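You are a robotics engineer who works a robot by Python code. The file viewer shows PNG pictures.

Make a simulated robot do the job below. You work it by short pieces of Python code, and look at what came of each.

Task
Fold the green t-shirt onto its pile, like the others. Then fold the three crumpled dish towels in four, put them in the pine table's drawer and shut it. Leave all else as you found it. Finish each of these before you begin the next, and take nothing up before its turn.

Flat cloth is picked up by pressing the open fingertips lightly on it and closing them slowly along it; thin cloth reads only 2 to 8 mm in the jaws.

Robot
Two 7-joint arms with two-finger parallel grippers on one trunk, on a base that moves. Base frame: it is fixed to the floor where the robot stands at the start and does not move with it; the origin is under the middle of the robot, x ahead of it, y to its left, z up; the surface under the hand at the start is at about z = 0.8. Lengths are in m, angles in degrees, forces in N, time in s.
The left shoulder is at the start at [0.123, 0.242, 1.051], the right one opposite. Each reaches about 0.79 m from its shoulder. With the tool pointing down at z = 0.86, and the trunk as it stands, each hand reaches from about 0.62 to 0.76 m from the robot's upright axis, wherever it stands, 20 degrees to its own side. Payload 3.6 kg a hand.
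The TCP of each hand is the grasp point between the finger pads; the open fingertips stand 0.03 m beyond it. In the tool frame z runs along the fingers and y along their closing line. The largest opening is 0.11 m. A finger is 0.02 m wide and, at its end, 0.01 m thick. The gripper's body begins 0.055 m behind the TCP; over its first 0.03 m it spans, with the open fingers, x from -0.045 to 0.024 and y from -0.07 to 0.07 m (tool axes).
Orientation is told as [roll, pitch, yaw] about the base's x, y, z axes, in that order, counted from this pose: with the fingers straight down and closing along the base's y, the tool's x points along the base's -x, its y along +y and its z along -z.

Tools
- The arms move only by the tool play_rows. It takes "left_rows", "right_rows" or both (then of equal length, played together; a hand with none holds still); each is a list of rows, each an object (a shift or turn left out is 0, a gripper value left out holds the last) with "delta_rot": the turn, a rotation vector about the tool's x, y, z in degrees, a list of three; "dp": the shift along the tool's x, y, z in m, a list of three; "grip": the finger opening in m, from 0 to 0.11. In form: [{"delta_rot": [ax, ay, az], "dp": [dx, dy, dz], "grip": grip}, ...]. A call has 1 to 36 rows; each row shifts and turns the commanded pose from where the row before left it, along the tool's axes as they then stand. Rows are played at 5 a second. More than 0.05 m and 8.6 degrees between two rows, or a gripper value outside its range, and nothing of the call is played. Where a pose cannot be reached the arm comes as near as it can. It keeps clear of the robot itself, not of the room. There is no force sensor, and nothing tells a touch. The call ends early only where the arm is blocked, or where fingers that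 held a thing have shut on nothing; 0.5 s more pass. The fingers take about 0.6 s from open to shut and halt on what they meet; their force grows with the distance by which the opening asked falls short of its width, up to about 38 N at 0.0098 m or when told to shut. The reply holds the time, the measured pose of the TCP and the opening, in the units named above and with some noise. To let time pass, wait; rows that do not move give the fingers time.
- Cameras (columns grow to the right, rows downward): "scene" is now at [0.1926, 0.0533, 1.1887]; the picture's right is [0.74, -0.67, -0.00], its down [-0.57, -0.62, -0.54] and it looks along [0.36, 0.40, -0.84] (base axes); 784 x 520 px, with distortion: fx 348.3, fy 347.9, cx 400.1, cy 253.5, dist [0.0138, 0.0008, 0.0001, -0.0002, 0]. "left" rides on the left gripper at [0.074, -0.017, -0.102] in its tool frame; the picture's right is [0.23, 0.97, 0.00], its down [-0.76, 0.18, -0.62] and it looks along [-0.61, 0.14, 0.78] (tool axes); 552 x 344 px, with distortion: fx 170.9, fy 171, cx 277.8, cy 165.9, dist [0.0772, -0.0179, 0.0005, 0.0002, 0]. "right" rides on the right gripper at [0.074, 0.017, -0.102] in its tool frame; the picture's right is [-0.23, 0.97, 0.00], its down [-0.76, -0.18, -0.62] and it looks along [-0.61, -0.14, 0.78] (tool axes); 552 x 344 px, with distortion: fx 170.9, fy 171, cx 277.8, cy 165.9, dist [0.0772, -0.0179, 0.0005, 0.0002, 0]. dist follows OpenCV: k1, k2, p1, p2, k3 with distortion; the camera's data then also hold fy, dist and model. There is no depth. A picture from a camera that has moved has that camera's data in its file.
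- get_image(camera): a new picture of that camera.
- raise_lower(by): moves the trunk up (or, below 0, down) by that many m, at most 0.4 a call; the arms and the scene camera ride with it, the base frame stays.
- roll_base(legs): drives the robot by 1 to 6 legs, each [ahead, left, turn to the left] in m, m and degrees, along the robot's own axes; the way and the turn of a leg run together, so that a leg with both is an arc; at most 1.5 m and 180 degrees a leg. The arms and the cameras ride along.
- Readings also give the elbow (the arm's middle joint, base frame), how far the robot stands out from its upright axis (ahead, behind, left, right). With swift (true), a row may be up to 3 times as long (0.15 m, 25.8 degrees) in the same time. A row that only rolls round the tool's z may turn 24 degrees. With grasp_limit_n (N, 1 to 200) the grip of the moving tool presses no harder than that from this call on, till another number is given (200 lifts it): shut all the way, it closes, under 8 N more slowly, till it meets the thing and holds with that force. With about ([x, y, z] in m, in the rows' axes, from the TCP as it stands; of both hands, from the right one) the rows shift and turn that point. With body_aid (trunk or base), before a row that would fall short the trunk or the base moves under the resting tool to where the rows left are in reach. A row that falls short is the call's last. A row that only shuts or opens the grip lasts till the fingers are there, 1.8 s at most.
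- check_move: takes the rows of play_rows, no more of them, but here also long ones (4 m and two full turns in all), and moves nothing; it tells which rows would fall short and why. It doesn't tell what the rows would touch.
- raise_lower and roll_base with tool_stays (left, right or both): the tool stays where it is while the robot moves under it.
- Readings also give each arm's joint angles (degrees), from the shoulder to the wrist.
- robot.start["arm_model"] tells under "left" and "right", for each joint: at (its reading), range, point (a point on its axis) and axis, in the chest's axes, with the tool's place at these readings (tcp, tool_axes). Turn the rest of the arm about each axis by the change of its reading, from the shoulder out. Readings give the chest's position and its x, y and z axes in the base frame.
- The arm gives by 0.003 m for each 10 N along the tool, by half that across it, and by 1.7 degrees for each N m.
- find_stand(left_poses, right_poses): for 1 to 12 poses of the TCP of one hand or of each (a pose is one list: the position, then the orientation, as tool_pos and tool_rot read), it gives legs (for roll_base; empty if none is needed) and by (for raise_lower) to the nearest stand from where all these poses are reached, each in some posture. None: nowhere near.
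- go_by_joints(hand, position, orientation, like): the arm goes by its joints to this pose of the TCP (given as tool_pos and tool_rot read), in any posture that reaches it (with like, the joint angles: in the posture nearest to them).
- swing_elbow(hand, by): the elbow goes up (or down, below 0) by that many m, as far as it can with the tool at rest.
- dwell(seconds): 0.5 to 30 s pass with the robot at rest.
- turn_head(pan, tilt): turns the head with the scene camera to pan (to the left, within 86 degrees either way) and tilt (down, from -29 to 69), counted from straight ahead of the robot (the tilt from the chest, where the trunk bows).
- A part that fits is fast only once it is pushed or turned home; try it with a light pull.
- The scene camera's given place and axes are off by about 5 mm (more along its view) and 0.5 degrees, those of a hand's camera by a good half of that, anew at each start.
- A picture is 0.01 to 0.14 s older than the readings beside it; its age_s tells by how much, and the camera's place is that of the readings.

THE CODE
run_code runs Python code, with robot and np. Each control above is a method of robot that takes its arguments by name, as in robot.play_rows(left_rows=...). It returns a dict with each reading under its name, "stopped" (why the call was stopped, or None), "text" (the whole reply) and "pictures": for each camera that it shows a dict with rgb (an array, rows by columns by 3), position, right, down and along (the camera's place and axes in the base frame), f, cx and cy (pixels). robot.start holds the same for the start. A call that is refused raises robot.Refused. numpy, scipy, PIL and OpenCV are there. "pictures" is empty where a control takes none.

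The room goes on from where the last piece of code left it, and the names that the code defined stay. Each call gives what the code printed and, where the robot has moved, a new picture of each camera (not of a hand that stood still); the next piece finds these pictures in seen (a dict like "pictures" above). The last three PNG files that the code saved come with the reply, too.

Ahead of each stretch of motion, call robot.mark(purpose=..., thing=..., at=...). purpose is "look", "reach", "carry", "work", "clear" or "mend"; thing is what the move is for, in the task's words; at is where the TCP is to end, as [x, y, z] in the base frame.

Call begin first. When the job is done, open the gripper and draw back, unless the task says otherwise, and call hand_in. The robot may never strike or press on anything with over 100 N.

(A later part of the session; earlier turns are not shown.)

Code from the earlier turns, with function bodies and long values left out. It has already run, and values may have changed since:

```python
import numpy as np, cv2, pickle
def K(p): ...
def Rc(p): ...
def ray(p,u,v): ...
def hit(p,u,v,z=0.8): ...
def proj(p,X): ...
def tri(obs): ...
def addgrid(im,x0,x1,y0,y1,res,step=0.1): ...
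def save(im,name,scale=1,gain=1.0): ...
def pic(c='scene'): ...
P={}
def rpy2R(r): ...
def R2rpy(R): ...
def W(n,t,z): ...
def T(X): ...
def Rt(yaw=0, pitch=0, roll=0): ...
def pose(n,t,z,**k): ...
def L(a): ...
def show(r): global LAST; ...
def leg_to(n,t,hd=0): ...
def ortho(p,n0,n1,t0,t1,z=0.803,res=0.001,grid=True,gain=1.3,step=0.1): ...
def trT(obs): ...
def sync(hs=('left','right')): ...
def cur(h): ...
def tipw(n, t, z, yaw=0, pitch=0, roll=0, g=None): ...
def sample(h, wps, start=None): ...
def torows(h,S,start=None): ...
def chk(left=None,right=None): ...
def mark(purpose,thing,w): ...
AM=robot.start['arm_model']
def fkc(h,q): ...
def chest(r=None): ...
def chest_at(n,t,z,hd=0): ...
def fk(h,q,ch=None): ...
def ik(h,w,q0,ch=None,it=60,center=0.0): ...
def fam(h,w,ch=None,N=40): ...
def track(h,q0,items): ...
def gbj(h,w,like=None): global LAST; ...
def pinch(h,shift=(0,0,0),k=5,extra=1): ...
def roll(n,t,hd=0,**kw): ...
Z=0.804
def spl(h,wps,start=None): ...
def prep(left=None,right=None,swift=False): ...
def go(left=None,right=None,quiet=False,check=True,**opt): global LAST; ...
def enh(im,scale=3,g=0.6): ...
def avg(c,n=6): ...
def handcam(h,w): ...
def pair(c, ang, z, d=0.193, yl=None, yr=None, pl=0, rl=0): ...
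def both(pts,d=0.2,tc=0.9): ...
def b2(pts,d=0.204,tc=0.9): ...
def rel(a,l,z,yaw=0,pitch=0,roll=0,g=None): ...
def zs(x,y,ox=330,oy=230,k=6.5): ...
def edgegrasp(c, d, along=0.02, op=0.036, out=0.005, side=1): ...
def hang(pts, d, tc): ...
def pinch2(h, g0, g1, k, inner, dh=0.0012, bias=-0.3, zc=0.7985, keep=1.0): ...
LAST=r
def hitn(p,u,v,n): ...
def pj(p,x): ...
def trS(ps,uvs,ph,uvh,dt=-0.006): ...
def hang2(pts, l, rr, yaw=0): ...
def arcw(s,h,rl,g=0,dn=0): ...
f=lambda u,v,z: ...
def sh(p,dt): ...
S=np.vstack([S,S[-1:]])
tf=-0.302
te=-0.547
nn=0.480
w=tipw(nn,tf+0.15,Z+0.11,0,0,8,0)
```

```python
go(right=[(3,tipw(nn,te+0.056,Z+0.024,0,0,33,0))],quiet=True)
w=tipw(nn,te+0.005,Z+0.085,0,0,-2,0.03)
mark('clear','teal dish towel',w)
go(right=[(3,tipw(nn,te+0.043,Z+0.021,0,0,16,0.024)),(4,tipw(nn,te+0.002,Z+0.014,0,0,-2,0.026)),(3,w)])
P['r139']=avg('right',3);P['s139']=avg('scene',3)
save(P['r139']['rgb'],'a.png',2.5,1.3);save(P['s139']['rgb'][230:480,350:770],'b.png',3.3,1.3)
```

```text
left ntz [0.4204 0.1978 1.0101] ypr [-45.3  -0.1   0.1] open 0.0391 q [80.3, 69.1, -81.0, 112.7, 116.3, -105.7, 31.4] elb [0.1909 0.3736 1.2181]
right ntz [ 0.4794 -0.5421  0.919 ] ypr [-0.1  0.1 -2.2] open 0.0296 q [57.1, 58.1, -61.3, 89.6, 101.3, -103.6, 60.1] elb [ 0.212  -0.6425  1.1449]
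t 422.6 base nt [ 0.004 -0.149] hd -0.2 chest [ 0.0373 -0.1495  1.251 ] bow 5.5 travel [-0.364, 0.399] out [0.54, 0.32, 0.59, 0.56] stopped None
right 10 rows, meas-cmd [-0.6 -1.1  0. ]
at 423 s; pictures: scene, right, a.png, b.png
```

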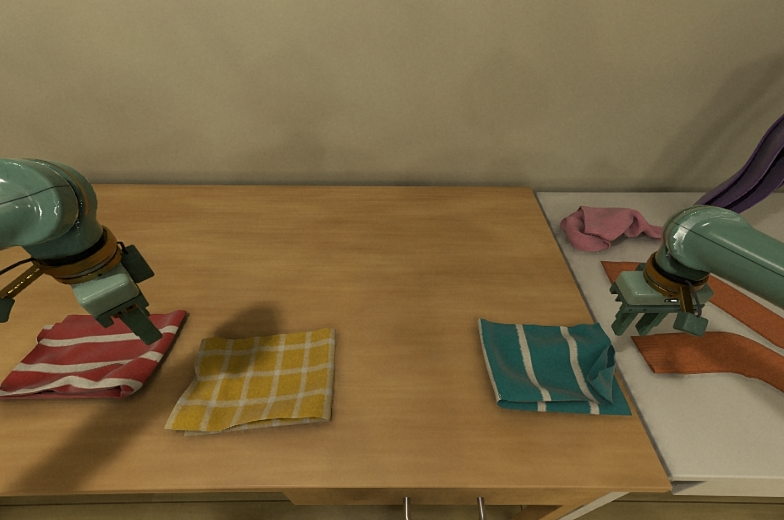

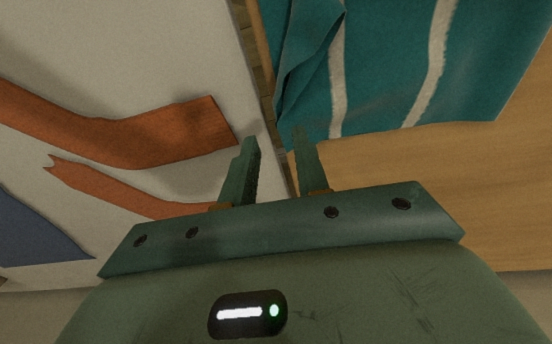

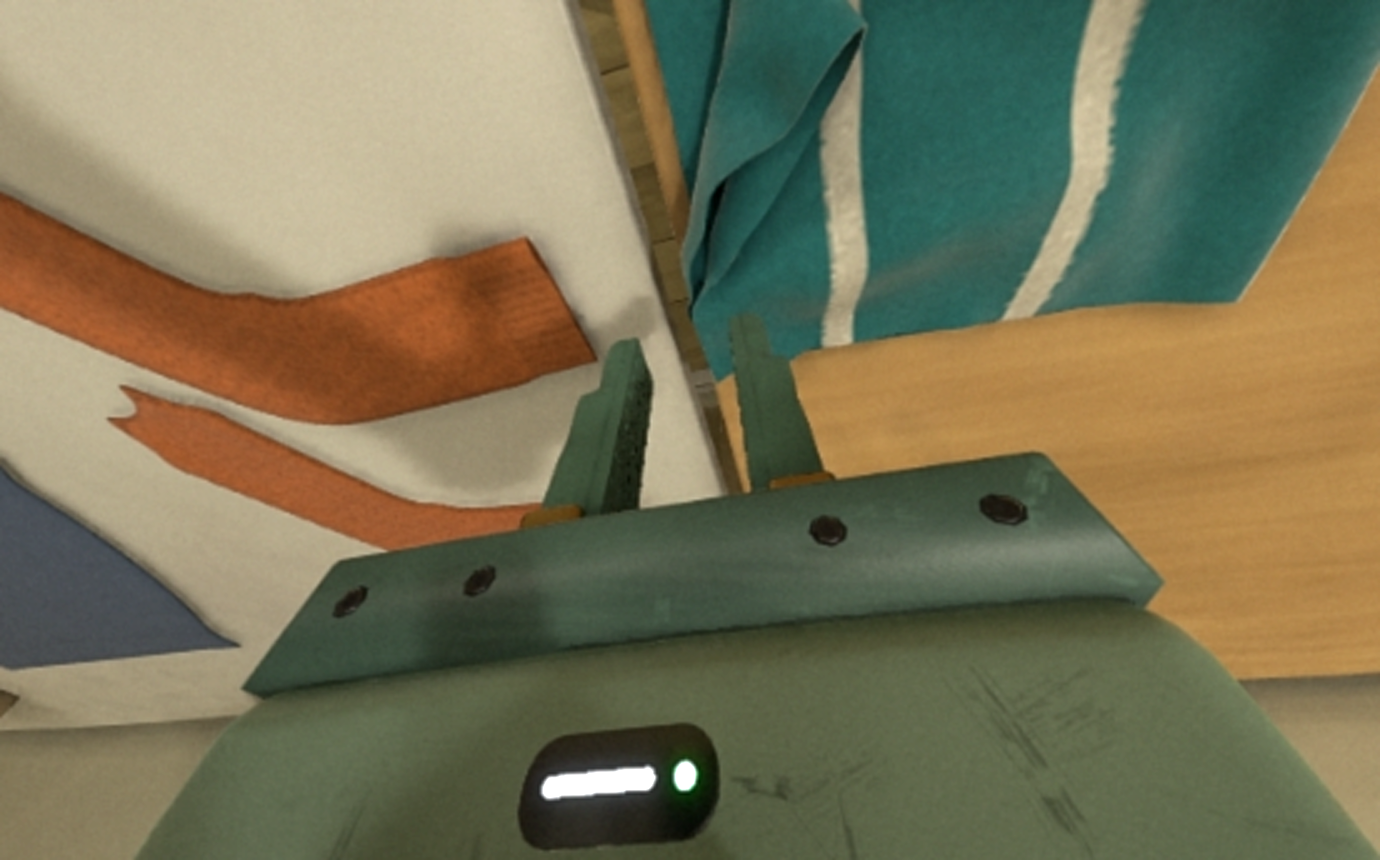

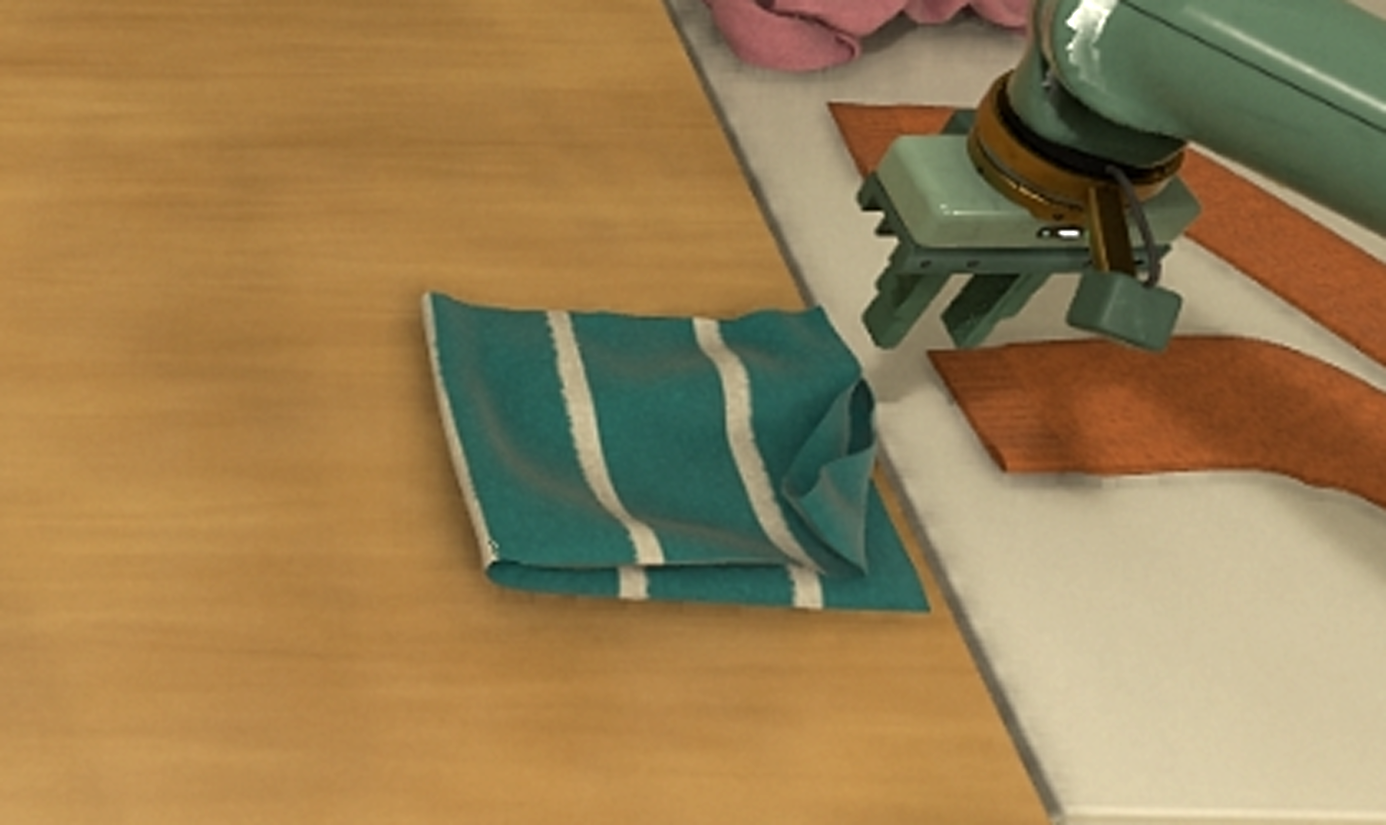

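```python
ps=P['s139'];pr=P['r139']
print('tip',trS(ps,(350+797/3.3,230+500/3.3),pr,(862/2.5,28/2.5)))
f=lambda u,v,z:np.round(T(hit(ps,350+u/3.3,230+v/3.3,z)),3)
print('fold line',f(865,573,0.82),f(862,380,0.825),'near edge',f(650,563,0.82),f(490,565,0.82),'low corner',f(930,610,0.804))
save(ortho(pr,0.33,0.60,-0.6,-0.28,z=0.82,res=0.0004,step=0.05),'a.png')
save(ortho(ps,0.33,0.60,-0.6,-0.28,z=0.82,res=0.0004,step=0.05),'b.png')
```

```text
[ 0.4096 -0.4775  0.8343] [array([-1. , -1.2]), array([-1.4, -2.9])]
tip [ 0.4096 -0.4775  0.8343]
fold line [ 0.377 -0.5    0.82 ] [ 0.482 -0.541  0.825] near edge [ 0.381 -0.394  0.82 ] [ 0.379 -0.313  0.82 ] low corner [ 0.365 -0.534  0.804]
at 423 s; pictures: a.png, b.png
```

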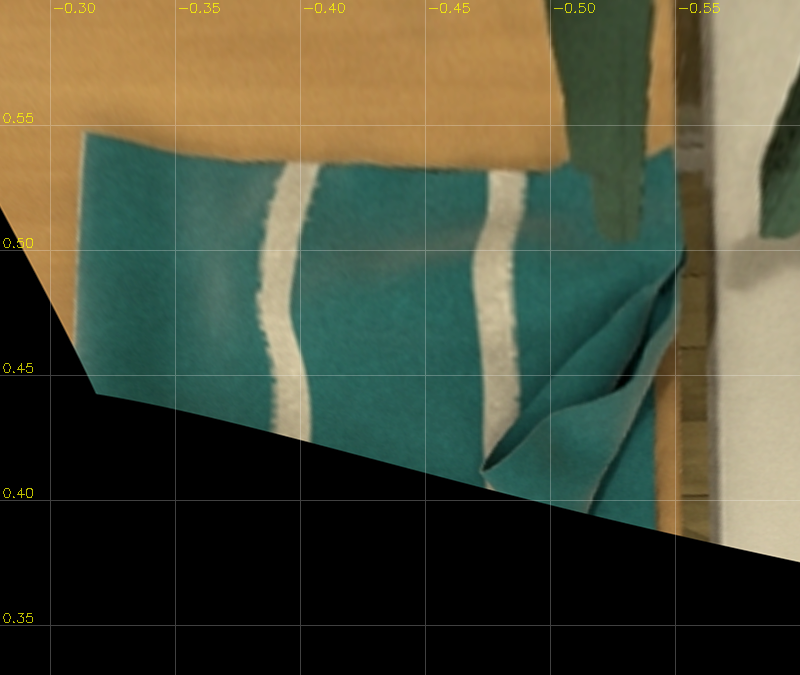

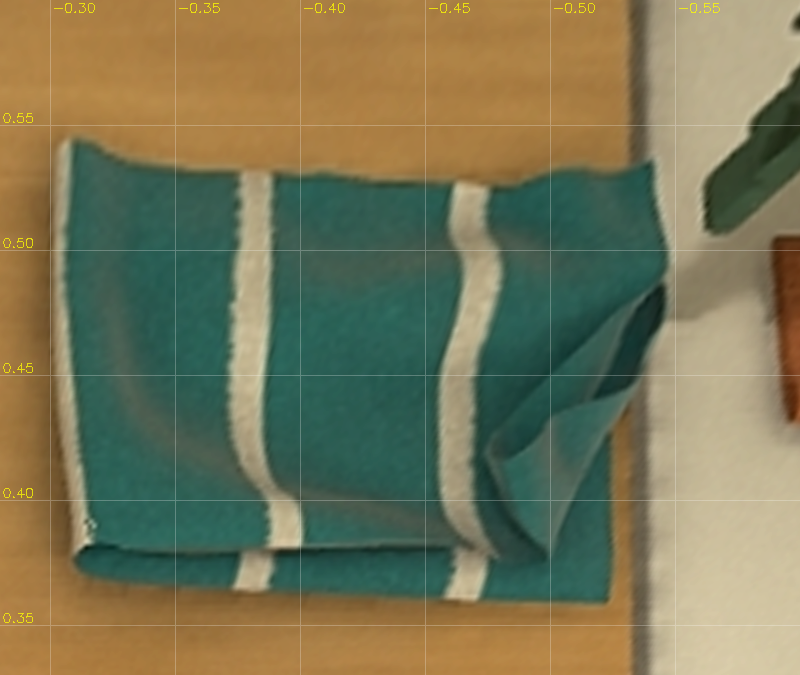

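```python
w=tipw(0.392,-0.562,Z+0.09,-20,0,0,0.0)
mark('mend','teal dish towel corner',w)
go(right=[(3,tipw(0.44,-0.452,Z+0.065,-20,0,6,0.0)),(2,tipw(0.432,-0.452,Z+0.019,-20,0,6,0.0)),(3,tipw(0.416,-0.505,Z+0.020,-20,0,0,0.0)),(3,tipw(0.396,-0.560,Z+0.019,-20,0,-6,0.0)),(3,w)])
P['r141']=avg('right',3);P['s141']=avg('scene',3)
save(P['r141']['rgb'],'a.png',2.5,1.3);save(P['s141']['rgb'][230:480,350:770],'b.png',3.3,1.3)
```

```text
left ntz [0.42   0.1979 1.0102] ypr [-45.3  -0.    0.1] open 0.0391 q [80.3, 69.1, -81.0, 112.7, 116.3, -105.7, 31.4] elb [0.1909 0.3736 1.2181]
right ntz [ 0.3916 -0.5631  0.9241] ypr [-19.9  -0.1   0.1] open 0.0 q [48.5, 75.2, -60.7, 108.0, 102.2, -93.0, 79.2] elb [ 0.1385 -0.6861  1.183 ]
t 426.0 base nt [ 0.004 -0.149] hd -0.2 chest [ 0.0368 -0.1495  1.251 ] bow 5.5 travel [-0.364, 0.399] out [0.48, 0.32, 0.59, 0.61] stopped None
right 15 rows, meas-cmd [-0.4 -1.1  0.1]
at 426 s; pictures: scene, right, a.png, b.png
```

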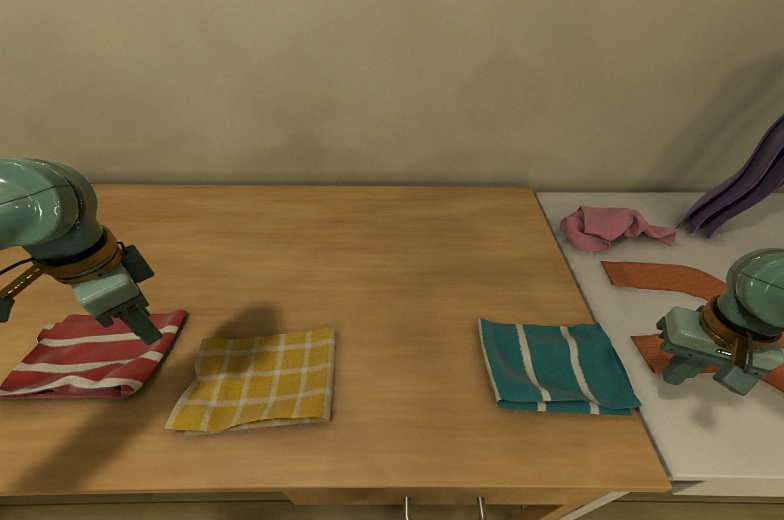

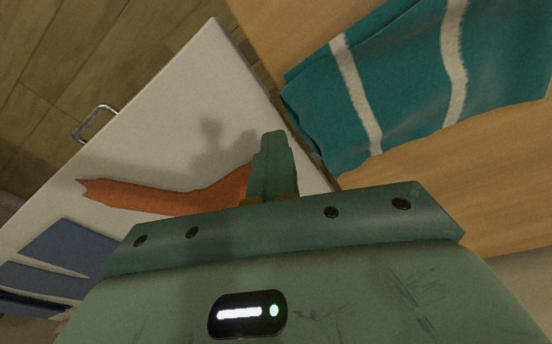

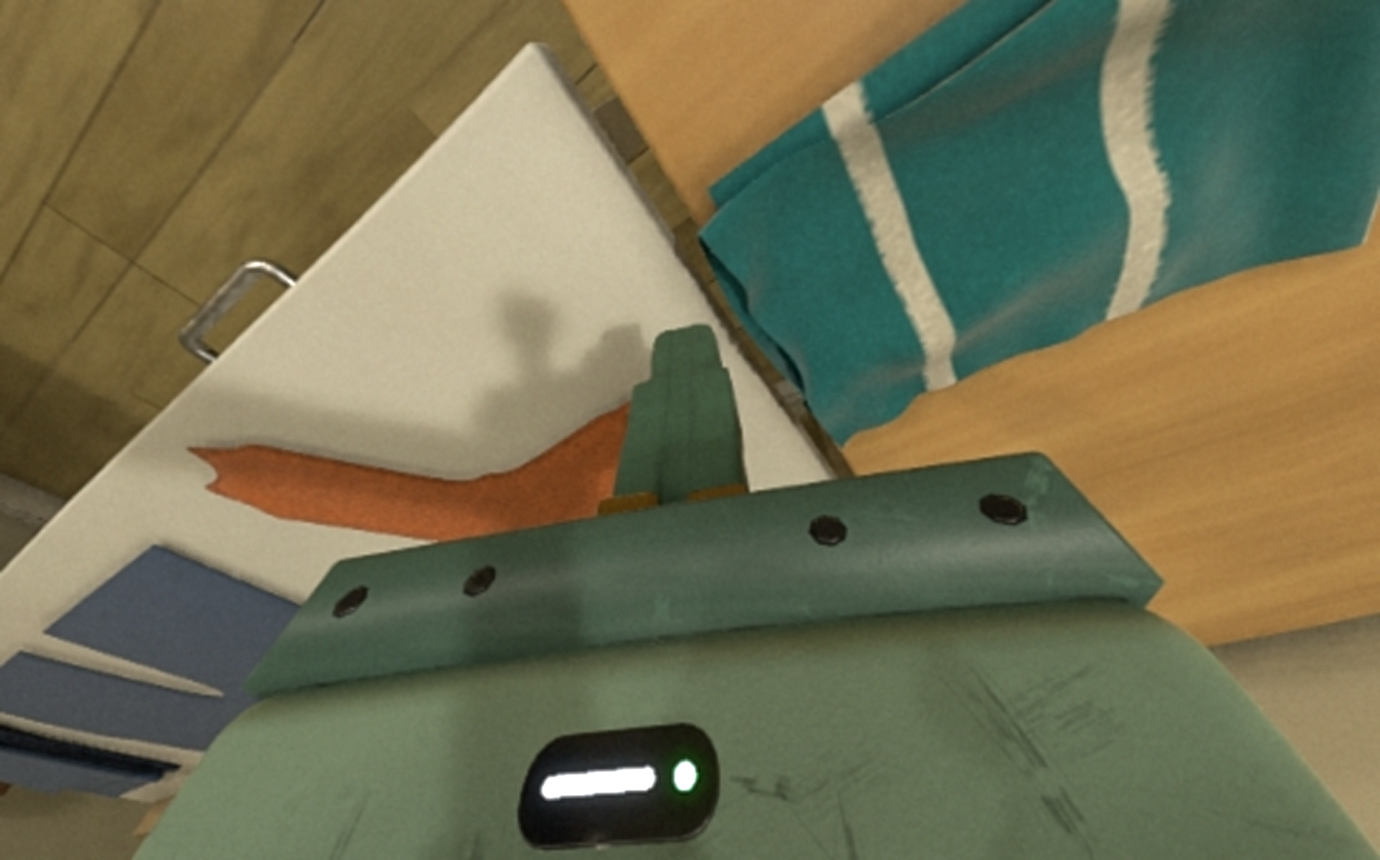

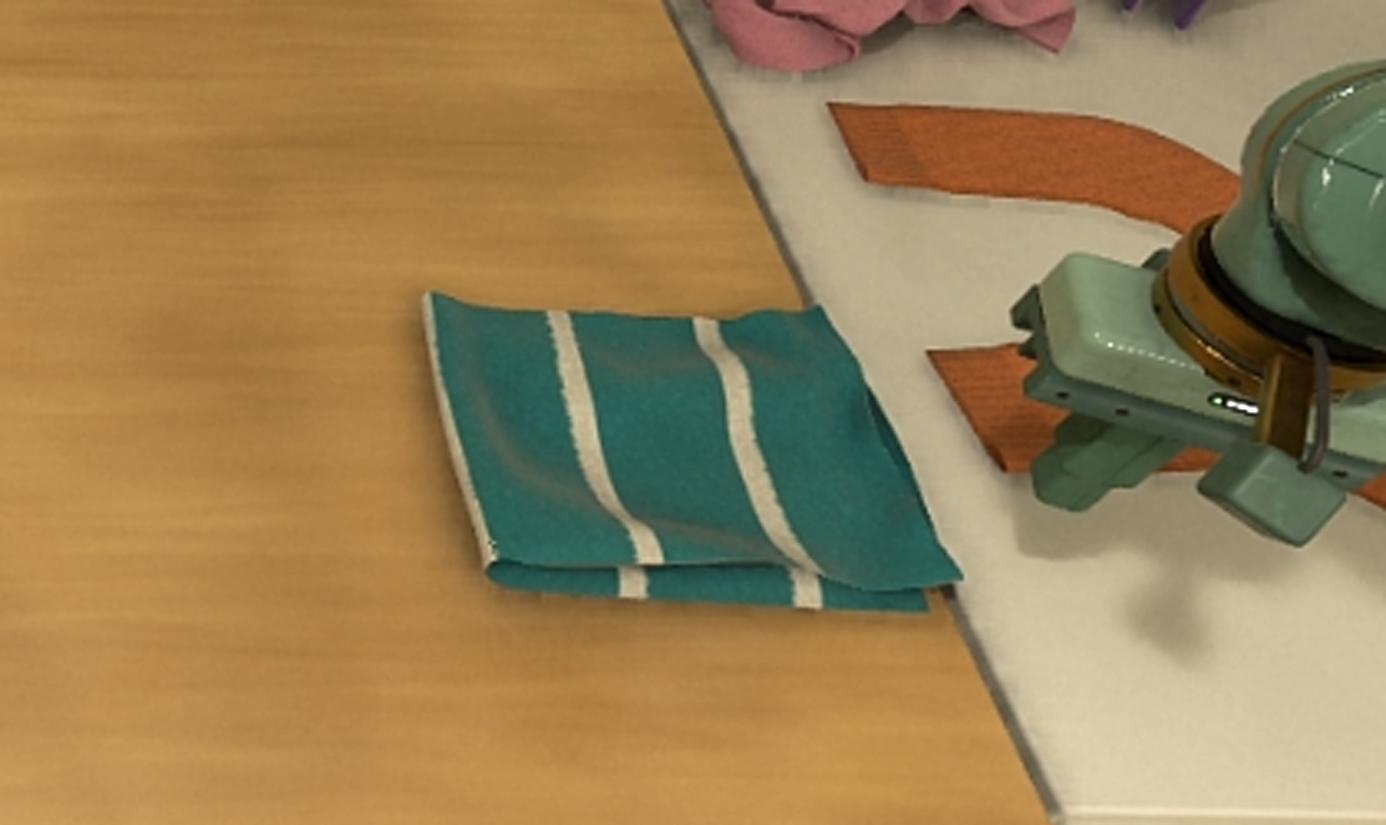

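```python
def drawcyl(p,base,r,zs,scale=2.5,gain=1.6):
    im=cv2.resize(np.clip(p['rgb'].astype(float)*gain,0,255).astype(np.uint8),None,fx=scale,fy=scale,interpolation=cv2.INTER_CUBIC)
    for z in zs:
        for rr,col in zip(r,[(255,0,0),(0,255,0),(0,128,255)]):
            pts=[]
            for a in np.linspace(-180,180,90):
                X=W(base[0]+rr*np.cos(np.radians(a)),base[1]+rr*np.sin(np.radians(a)),z)
                c=(X-np.array(p['position']))@Rc(p)
                if c[2]>0.02 and np.hypot(c[0],c[1])/c[2]<1.9:
                    u=proj(p,X); cv2.circle(im,(int(u[0]*scale),int(u[1]*scale)),2,col,-1)
    return im
save(drawcyl(P['r131'],(-0.0045,-0.297),[0.10,0.15,0.2],[0.72]),'a.png')
save(drawcyl(P['l131'],(-0.0045,-0.297),[0.10,0.15,0.2],[0.72],gain=2.2),'b.png')
print(robot.start['text'])
```

```text
Traceback (most recent call last):
  File "code174", line 12, in <module>
    save(drawcyl(P['r131'],(-0.0045,-0.297),[0.10,0.15,0.2],[0.72]),'a.png')
         ~~~~~~~^^^^^^^^^^^^^^^^^^^^^^^^^^^^^^^^^^^^^^^^^^^^^^^^^^^
  File "code174", line 10, in drawcyl
    u=proj(p,X); cv2.circle(im,(int(u[0]*scale),int(u[1]*scale)),2,col,-1)
                                ~~~^^^^^^^^^^^^
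TypeError: only length-1 arrays can be converted to Python scalars
at 426 s; pictures: none, as the robot has not moved
```

```python
def drawcyl(p,base,r,zs,scale=2.5,gain=1.6):
    im=cv2.resize(np.clip(p['rgb'].astype(float)*gain,0,255).astype(np.uint8),None,fx=scale,fy=scale,interpolation=cv2.INTER_CUBIC)
    for z in zs:
        for rr,col in zip(r,[(255,0,0),(0,255,0),(0,128,255)]):
            for a in np.linspace(-180,180,90):
                X=W(base[0]+rr*np.cos(np.radians(a)),base[1]+rr*np.sin(np.radians(a)),z)
                c=(X-np.array(p['position']))@Rc(p)
                if c[2]>0.02 and np.hypot(c[0],c[1])/c[2]<1.9:
                    u=np.ravel(proj(p,X)); cv2.circle(im,(int(u[0]*scale),int(u[1]*scale)),2,col,-1)
    return im
save(drawcyl(P['r131'],(-0.0045,-0.297),[0.10,0.15,0.2],[0.72]),'a.png')
save(drawcyl(P['l131'],(-0.0045,-0.297),[0.10,0.15,0.2],[0.72],gain=2.2),'b.png')
print(robot.start['text'])
```

```text
t: 0.0
left_tool_pos: [0.3415, 0.4599, 0.9664]
left_tool_rot: [-0.4, 0.1, 0.0]
left_opening: 0.11
left_joint angles: [39.6, 133.4, -30.2, 125.5, 147.2, -80.9, 31.6]
left_elbow: [0.0669, 0.4789, 1.2481]
right_tool_pos: [0.3423, 0.0535, 1.0039]
right_tool_rot: [-0.2, 0.1, 0.5]
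right_opening: 0.11
right_joint angles: [129.9, 2.6, -81.5, 109.4, -100.9, 110.9, -107.8]
right_elbow: [0.409, -0.2271, 1.1779]
trunk travel left (down, up): [-0.169, 0.594]
robot x, y, heading: [0.0016, 0.0003, -0.0]
stands out: [0.48, 0.27, 0.55, 0.3]
chest position: [0.1043, 0.0001, 1.0561]
chest axes: [[0.9574, -0.0001, -0.2887], [0.0, 1.0, -0.0002], [0.2887, 0.0002, 0.9574]]
head pan, tilt: [47.6, 57.2]
at 426 s; pictures: a.png, b.png
```

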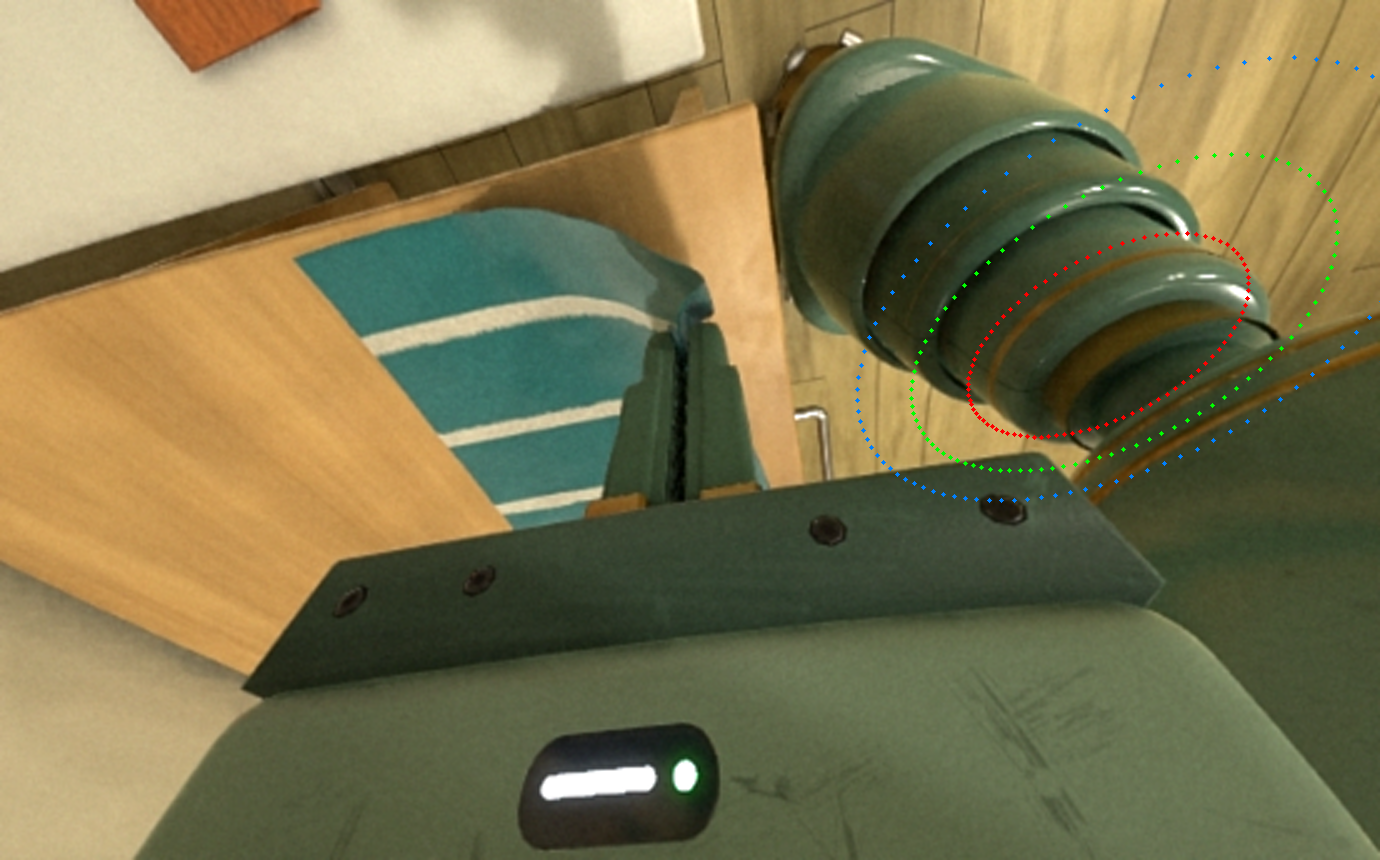

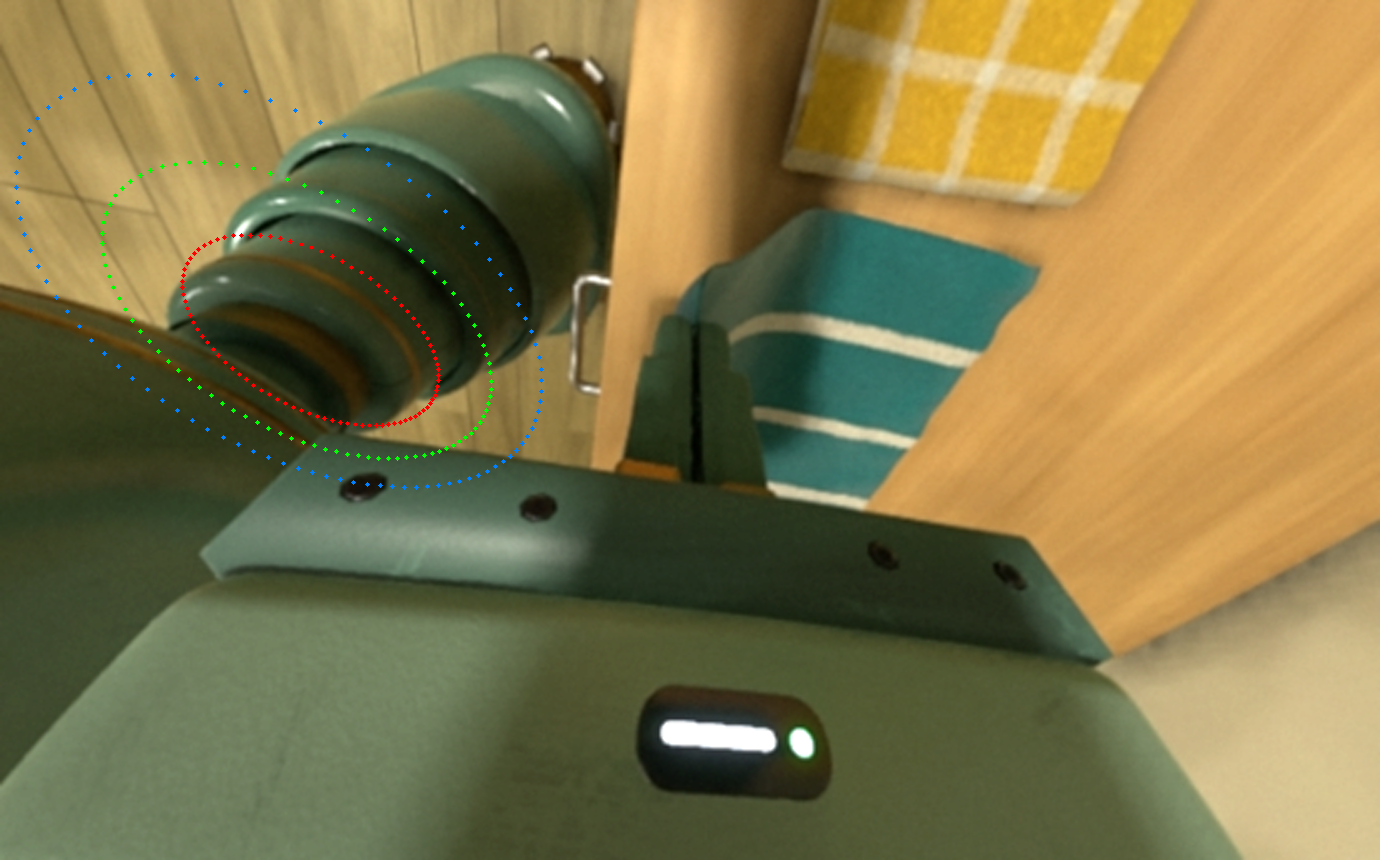

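```python
B=np.array([0.229,-0.229,0.7235]); al=40
dd=np.array([np.sin(np.radians(al)),0,-np.cos(np.radians(al))])
pre=tipw(*(B-0.035*dd),90,0,-al,0.034)
ch=chest_at(-0.28,0.02,1.25)
track('right',LAST['right_joint angles'],[(ch,tipw(0.108,-0.393,0.894,-20)),(ch,tipw(0.13,-0.32,0.85,35,0,-15)),(ch,pre)]+[(ch,tipw(*(B+0.016*dd-[D,0,0]),90,0,-al)) for D in (0,0.1,0.2,0.3,0.35,0.4)])
print(AM['right']['range'])
```

```text
right [  0.11  -0.39   0.92 -20.     0.     0.  ] q [ 47.  76. -60. 109. 102. -93.  80.] e 0.0001 elb [-0.14 -0.52  1.18]
right [  0.13  -0.31   0.88  35.     0.   -15.  ] q [  47.   60.  -68.  115.   79. -103.   51.] e 0.0001 elb [-0.1  -0.48  1.12]
right [  0.19  -0.23   0.77  90.     0.   -40.  ] q [ 30.  45. -66.  98.  18. -59.  -2.] e 0.0 elb [-0.11 -0.42  1.04]
right [  0.22  -0.23   0.73  90.     0.   -40.  ] q [ 27.  36. -59.  83.  15. -50. -13.] e 0.0 elb [-0.11 -0.39  1.01]
right [  0.12  -0.23   0.73  90.     0.   -40.  ] q [ 10.  42. -53. 100.   5. -56.  -4.] e 0.0 elb [-0.19 -0.42  1.  ]
right [  0.02  -0.23   0.73  90.     0.   -40.  ] q [ -4.  48. -54. 111.  -9. -60.   8.] e 0.0 elb [-0.24 -0.44  1.02]
right [ -0.08  -0.23   0.73  90.     0.   -40.  ] q [-15.  52. -61. 116. -25. -66.  24.] e 0.0 elb [-0.28 -0.45  1.04]
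right [ -0.13  -0.23   0.73  90.     0.   -40.  ] q [-17.  54. -67. 116. -32. -71.  33.] e 0.0 elb [-0.29 -0.46  1.05]
right [ -0.18  -0.23   0.73  90.     0.   -40.  ] q [-21.  54. -72. 114. -39. -75.  41.] e 0.0 elb [-0.31 -0.46  1.06]
[[-66.0, 170.0], [-23.0, 147.0], [-147.0, 147.0], [2.0, 144.0], [-164.0, 164.0], [-164.0, 164.0], [-172.0, 172.0]]
at 426 s; pictures: none, as the robot has not moved
```

```python
mark('reach','drawer handle',pre)
roll(-0.28,0.02)
r=robot.turn_head(pan=-15,tilt=56); LAST=r
P['s144a']=pic('scene')
go(right=[(7,tipw(0.135,-0.31,0.84,38,0,-16,0.02)),(7,pre)])
P['r144']=avg('right',3);P['s144']=avg('scene',3)
save(P['r144']['rgb'],'a.png',2.5,1.5);save(P['s144a']['rgb'],'b.png',1.8,1.3)
```

```text
left ntz [0.1321 0.3652 1.01  ] ypr [-45.2  -0.1   0.1] open 0.0391 q [80.3, 69.1, -81.0, 112.7, 116.3, -105.7, 31.4] elb [-0.0991  0.5402  1.2178]
right ntz [ 0.1061 -0.3959  0.9232] ypr [-19.8  -0.2   0. ] open 0.0 q [48.5, 75.1, -60.7, 107.9, 102.2, -93.1, 79.2] elb [-0.1476 -0.5197  1.183 ]
t 428.5 base nt [-0.2856  0.017 ] hd 0.2 chest [-0.2499  0.0167  1.2511] bow 5.6 travel [-0.364, 0.399] out [0.48, 0.33, 0.59, 0.61] stopped None
left ntz [0.1318 0.3654 1.0103] ypr [-45.2  -0.    0.1] open 0.0391 q [80.3, 69.1, -81.0, 112.7, 116.3, -105.7, 31.4] elb [-0.0984  0.5402  1.218 ]
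right ntz [ 0.1865 -0.2281  0.7739] ypr [ 90.   -0.  -39.9] open 0.0337 q [41.1, 46.4, -81.5, 96.9, 18.3, -59.1, 8.6] elb [-0.0879 -0.4308  1.0599]
t 433.3 base nt [-0.2853  0.0168] hd 0.2 chest [-0.2504  0.0169  1.2511] bow 5.5 travel [-0.364, 0.399] out [0.51, 0.33, 0.59, 0.52] stopped None
right 15 rows, meas-cmd [-0.7  0.9  0.6]
at 433 s; pictures: scene, right, left, a.png, b.png
```

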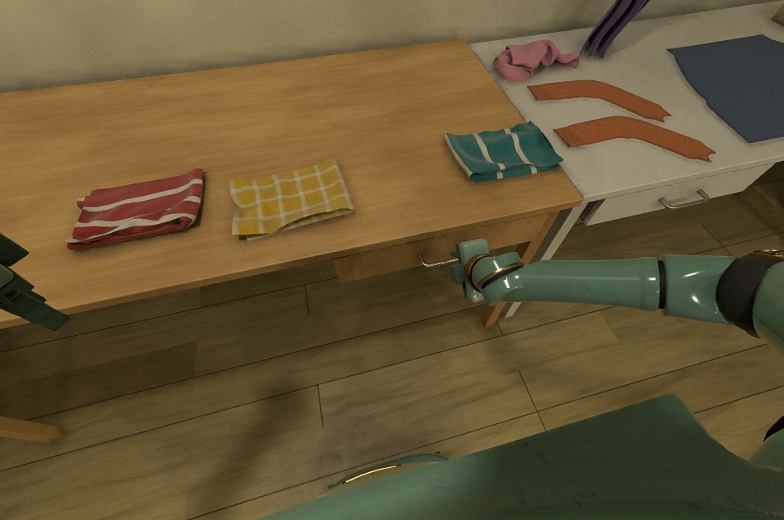

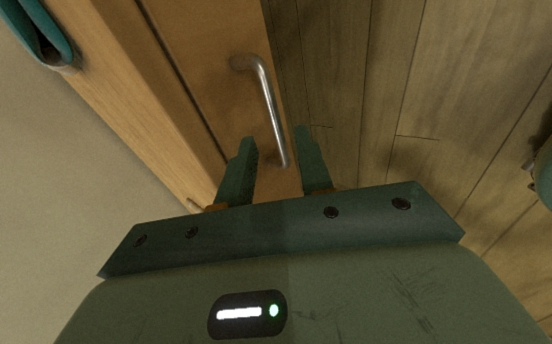

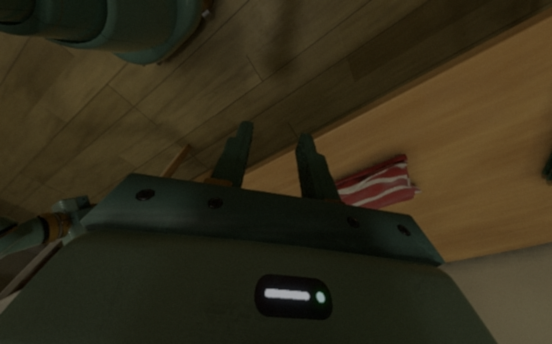

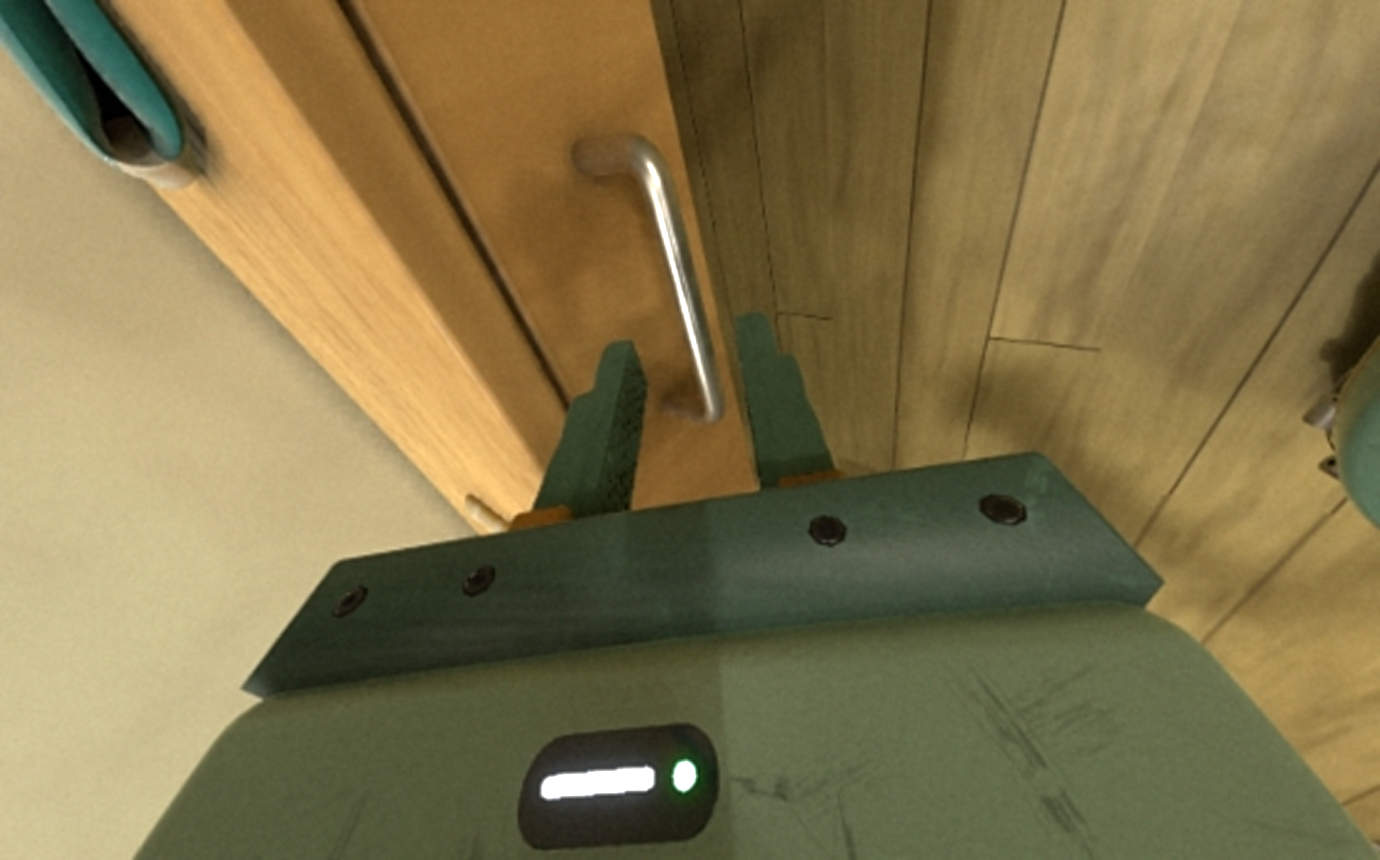

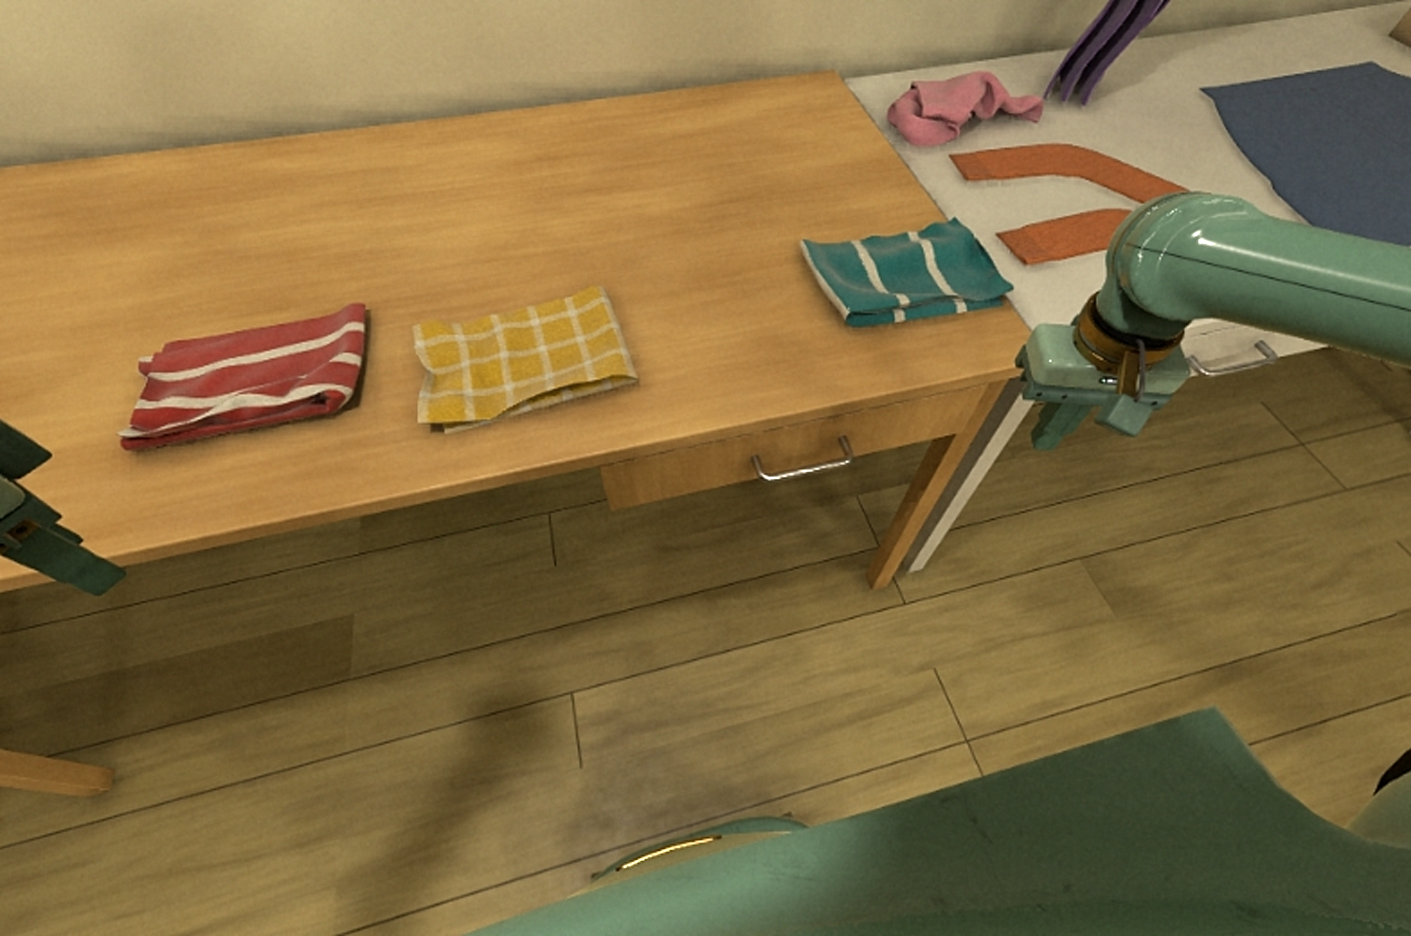

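```python
ps=P['s144a'];pr=P['r144']
print('R corner',trS(ps,(852/1.8,459/1.8),pr,(643/2.5,150/2.5)))
print('L corner',trS(ps,(764/1.8,480/1.8),pr,(716/2.5,412/2.5)))
print('R root',trS(ps,(843/1.8,441/1.8),pr,(588/2.5,157/2.5)))
print('L root',trS(ps,(755/1.8,460/1.8),pr,(672/2.5,405/2.5)))
im=enh(pr['rgb'],2.5,1.5) if False else cv2.resize(np.clip(pr['rgb']*1.5,0,255).astype(np.uint8),None,fx=2.5,fy=2.5,interpolation=cv2.INTER_CUBIC)
for t in np.linspace(-0.287,-0.172,12):
    u=np.ravel(proj(pr,W(B[0],t,B[2]))); cv2.circle(im,(int(u[0]*2.5+.75),int(u[1]*2.5+.75)),2,(255,0,0),-1)
for z in (0.67,0.775):
  for t in np.linspace(-0.35,0.0,30):
    u=np.ravel(proj(pr,W(0.267,t,z))); cv2.circle(im,(int(u[0]*2.5+.75),int(u[1]*2.5+.75)),2,(0,255,0),-1)
save(im[0:600,300:1000],'a.png',1.8)
```

```text
[ 0.2277 -0.2841  0.7278] [array([ 0.4, -0.9]), array([2.8, 1.1])]
R corner [ 0.2277 -0.2841  0.7278]
[ 0.2311 -0.1679  0.7208] [array([ 0.1, -1.3]), array([2.3, 0.2])]
L corner [ 0.2311 -0.1679  0.7208]
[ 0.2574 -0.284   0.7273] [array([ 0.6, -1. ]), array([2.9, 1.6])]
R root [ 0.2574 -0.284   0.7273]
[ 0.2609 -0.165   0.7239] [array([ 0.2, -1.2]), array([2. , 0.3])]
L root [ 0.2609 -0.165   0.7239]
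at 433 s; pictures: a.png
```

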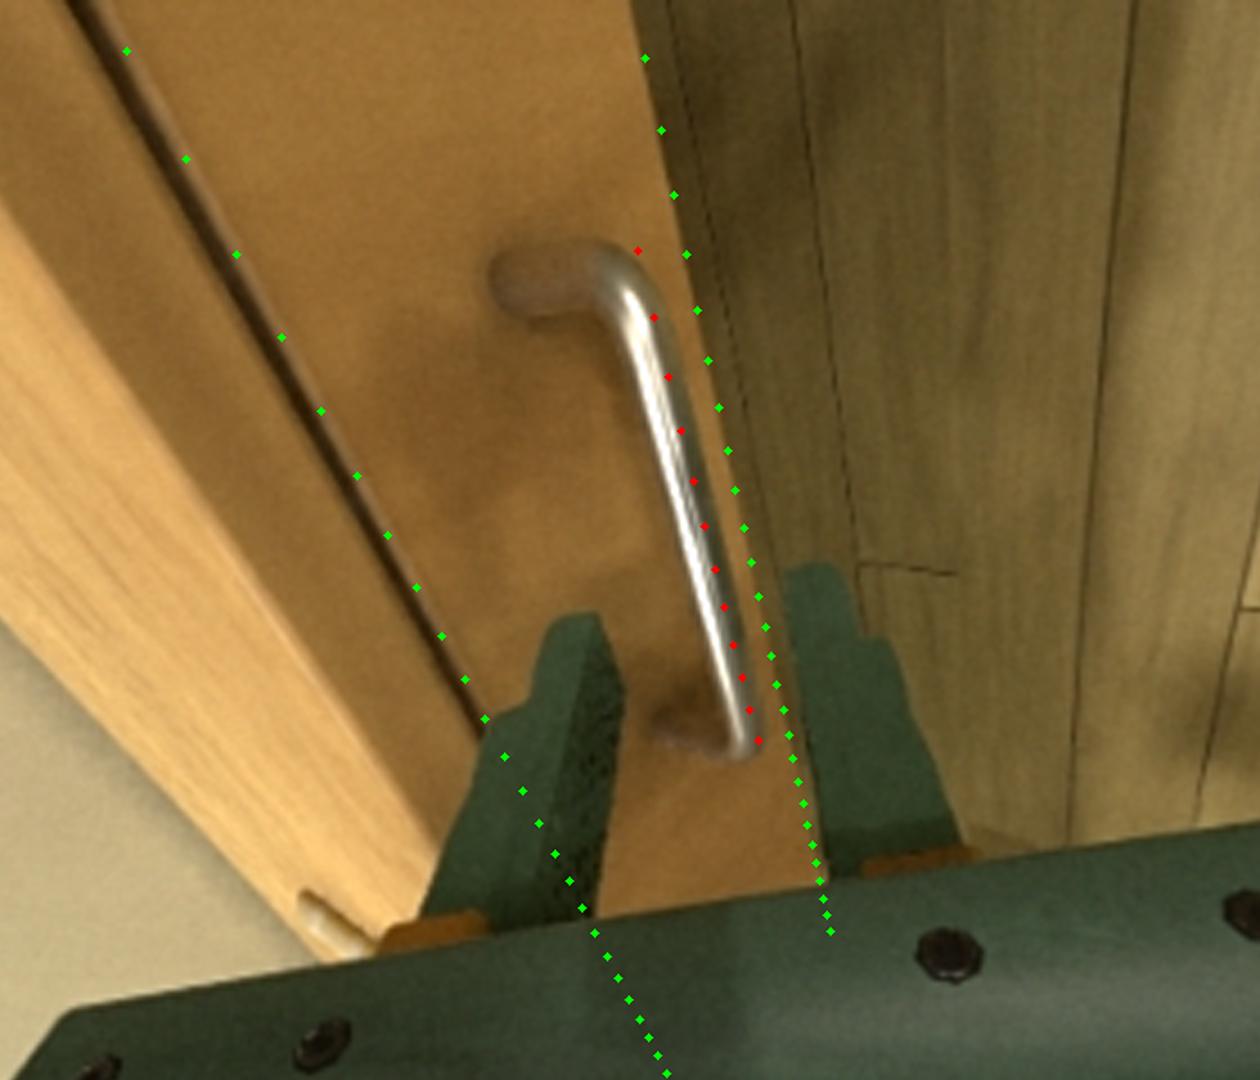

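```python
B=np.array([0.2305,-0.226,0.7255])
w1=tipw(*(B+0.012*dd),90,0,-al,0.028); w2=tipw(*(B+0.019*dd),90,0,-al,0.0)
mark('reach','drawer handle',w2)
go(right=[(2,tipw(*(B-0.008*dd),90,0,-al,0.029)),(2,w1),(3,w2),(1,w2)])
P['r146']=avg('right',3); save(P['r146']['rgb'],'a.png',2.5,1.5)
```

```text
left ntz [0.1303 0.3655 1.0105] ypr [-45.2  -0.    0.2] open 0.0391 q [80.3, 69.1, -81.0, 112.7, 116.3, -105.7, 31.4] elb [-0.0984  0.5402  1.218 ]
right ntz [ 0.2193 -0.2257  0.7377] ypr [ 90.4  -0.3 -39.9] open 0.0117 q [42.6, 39.1, -82.4, 81.7, 16.0, -49.8, 4.8] elb [-0.0691 -0.3985  1.0441]
t 435.2 base nt [-0.2854  0.0169] hd 0.2 chest [-0.2525  0.0173  1.2512] bow 5.4 travel [-0.364, 0.399] out [0.54, 0.33, 0.59, 0.49] stopped None
right 8 rows, meas-cmd [-4.1  0.3  3.8]
at 435 s; pictures: scene, right, a.png
```

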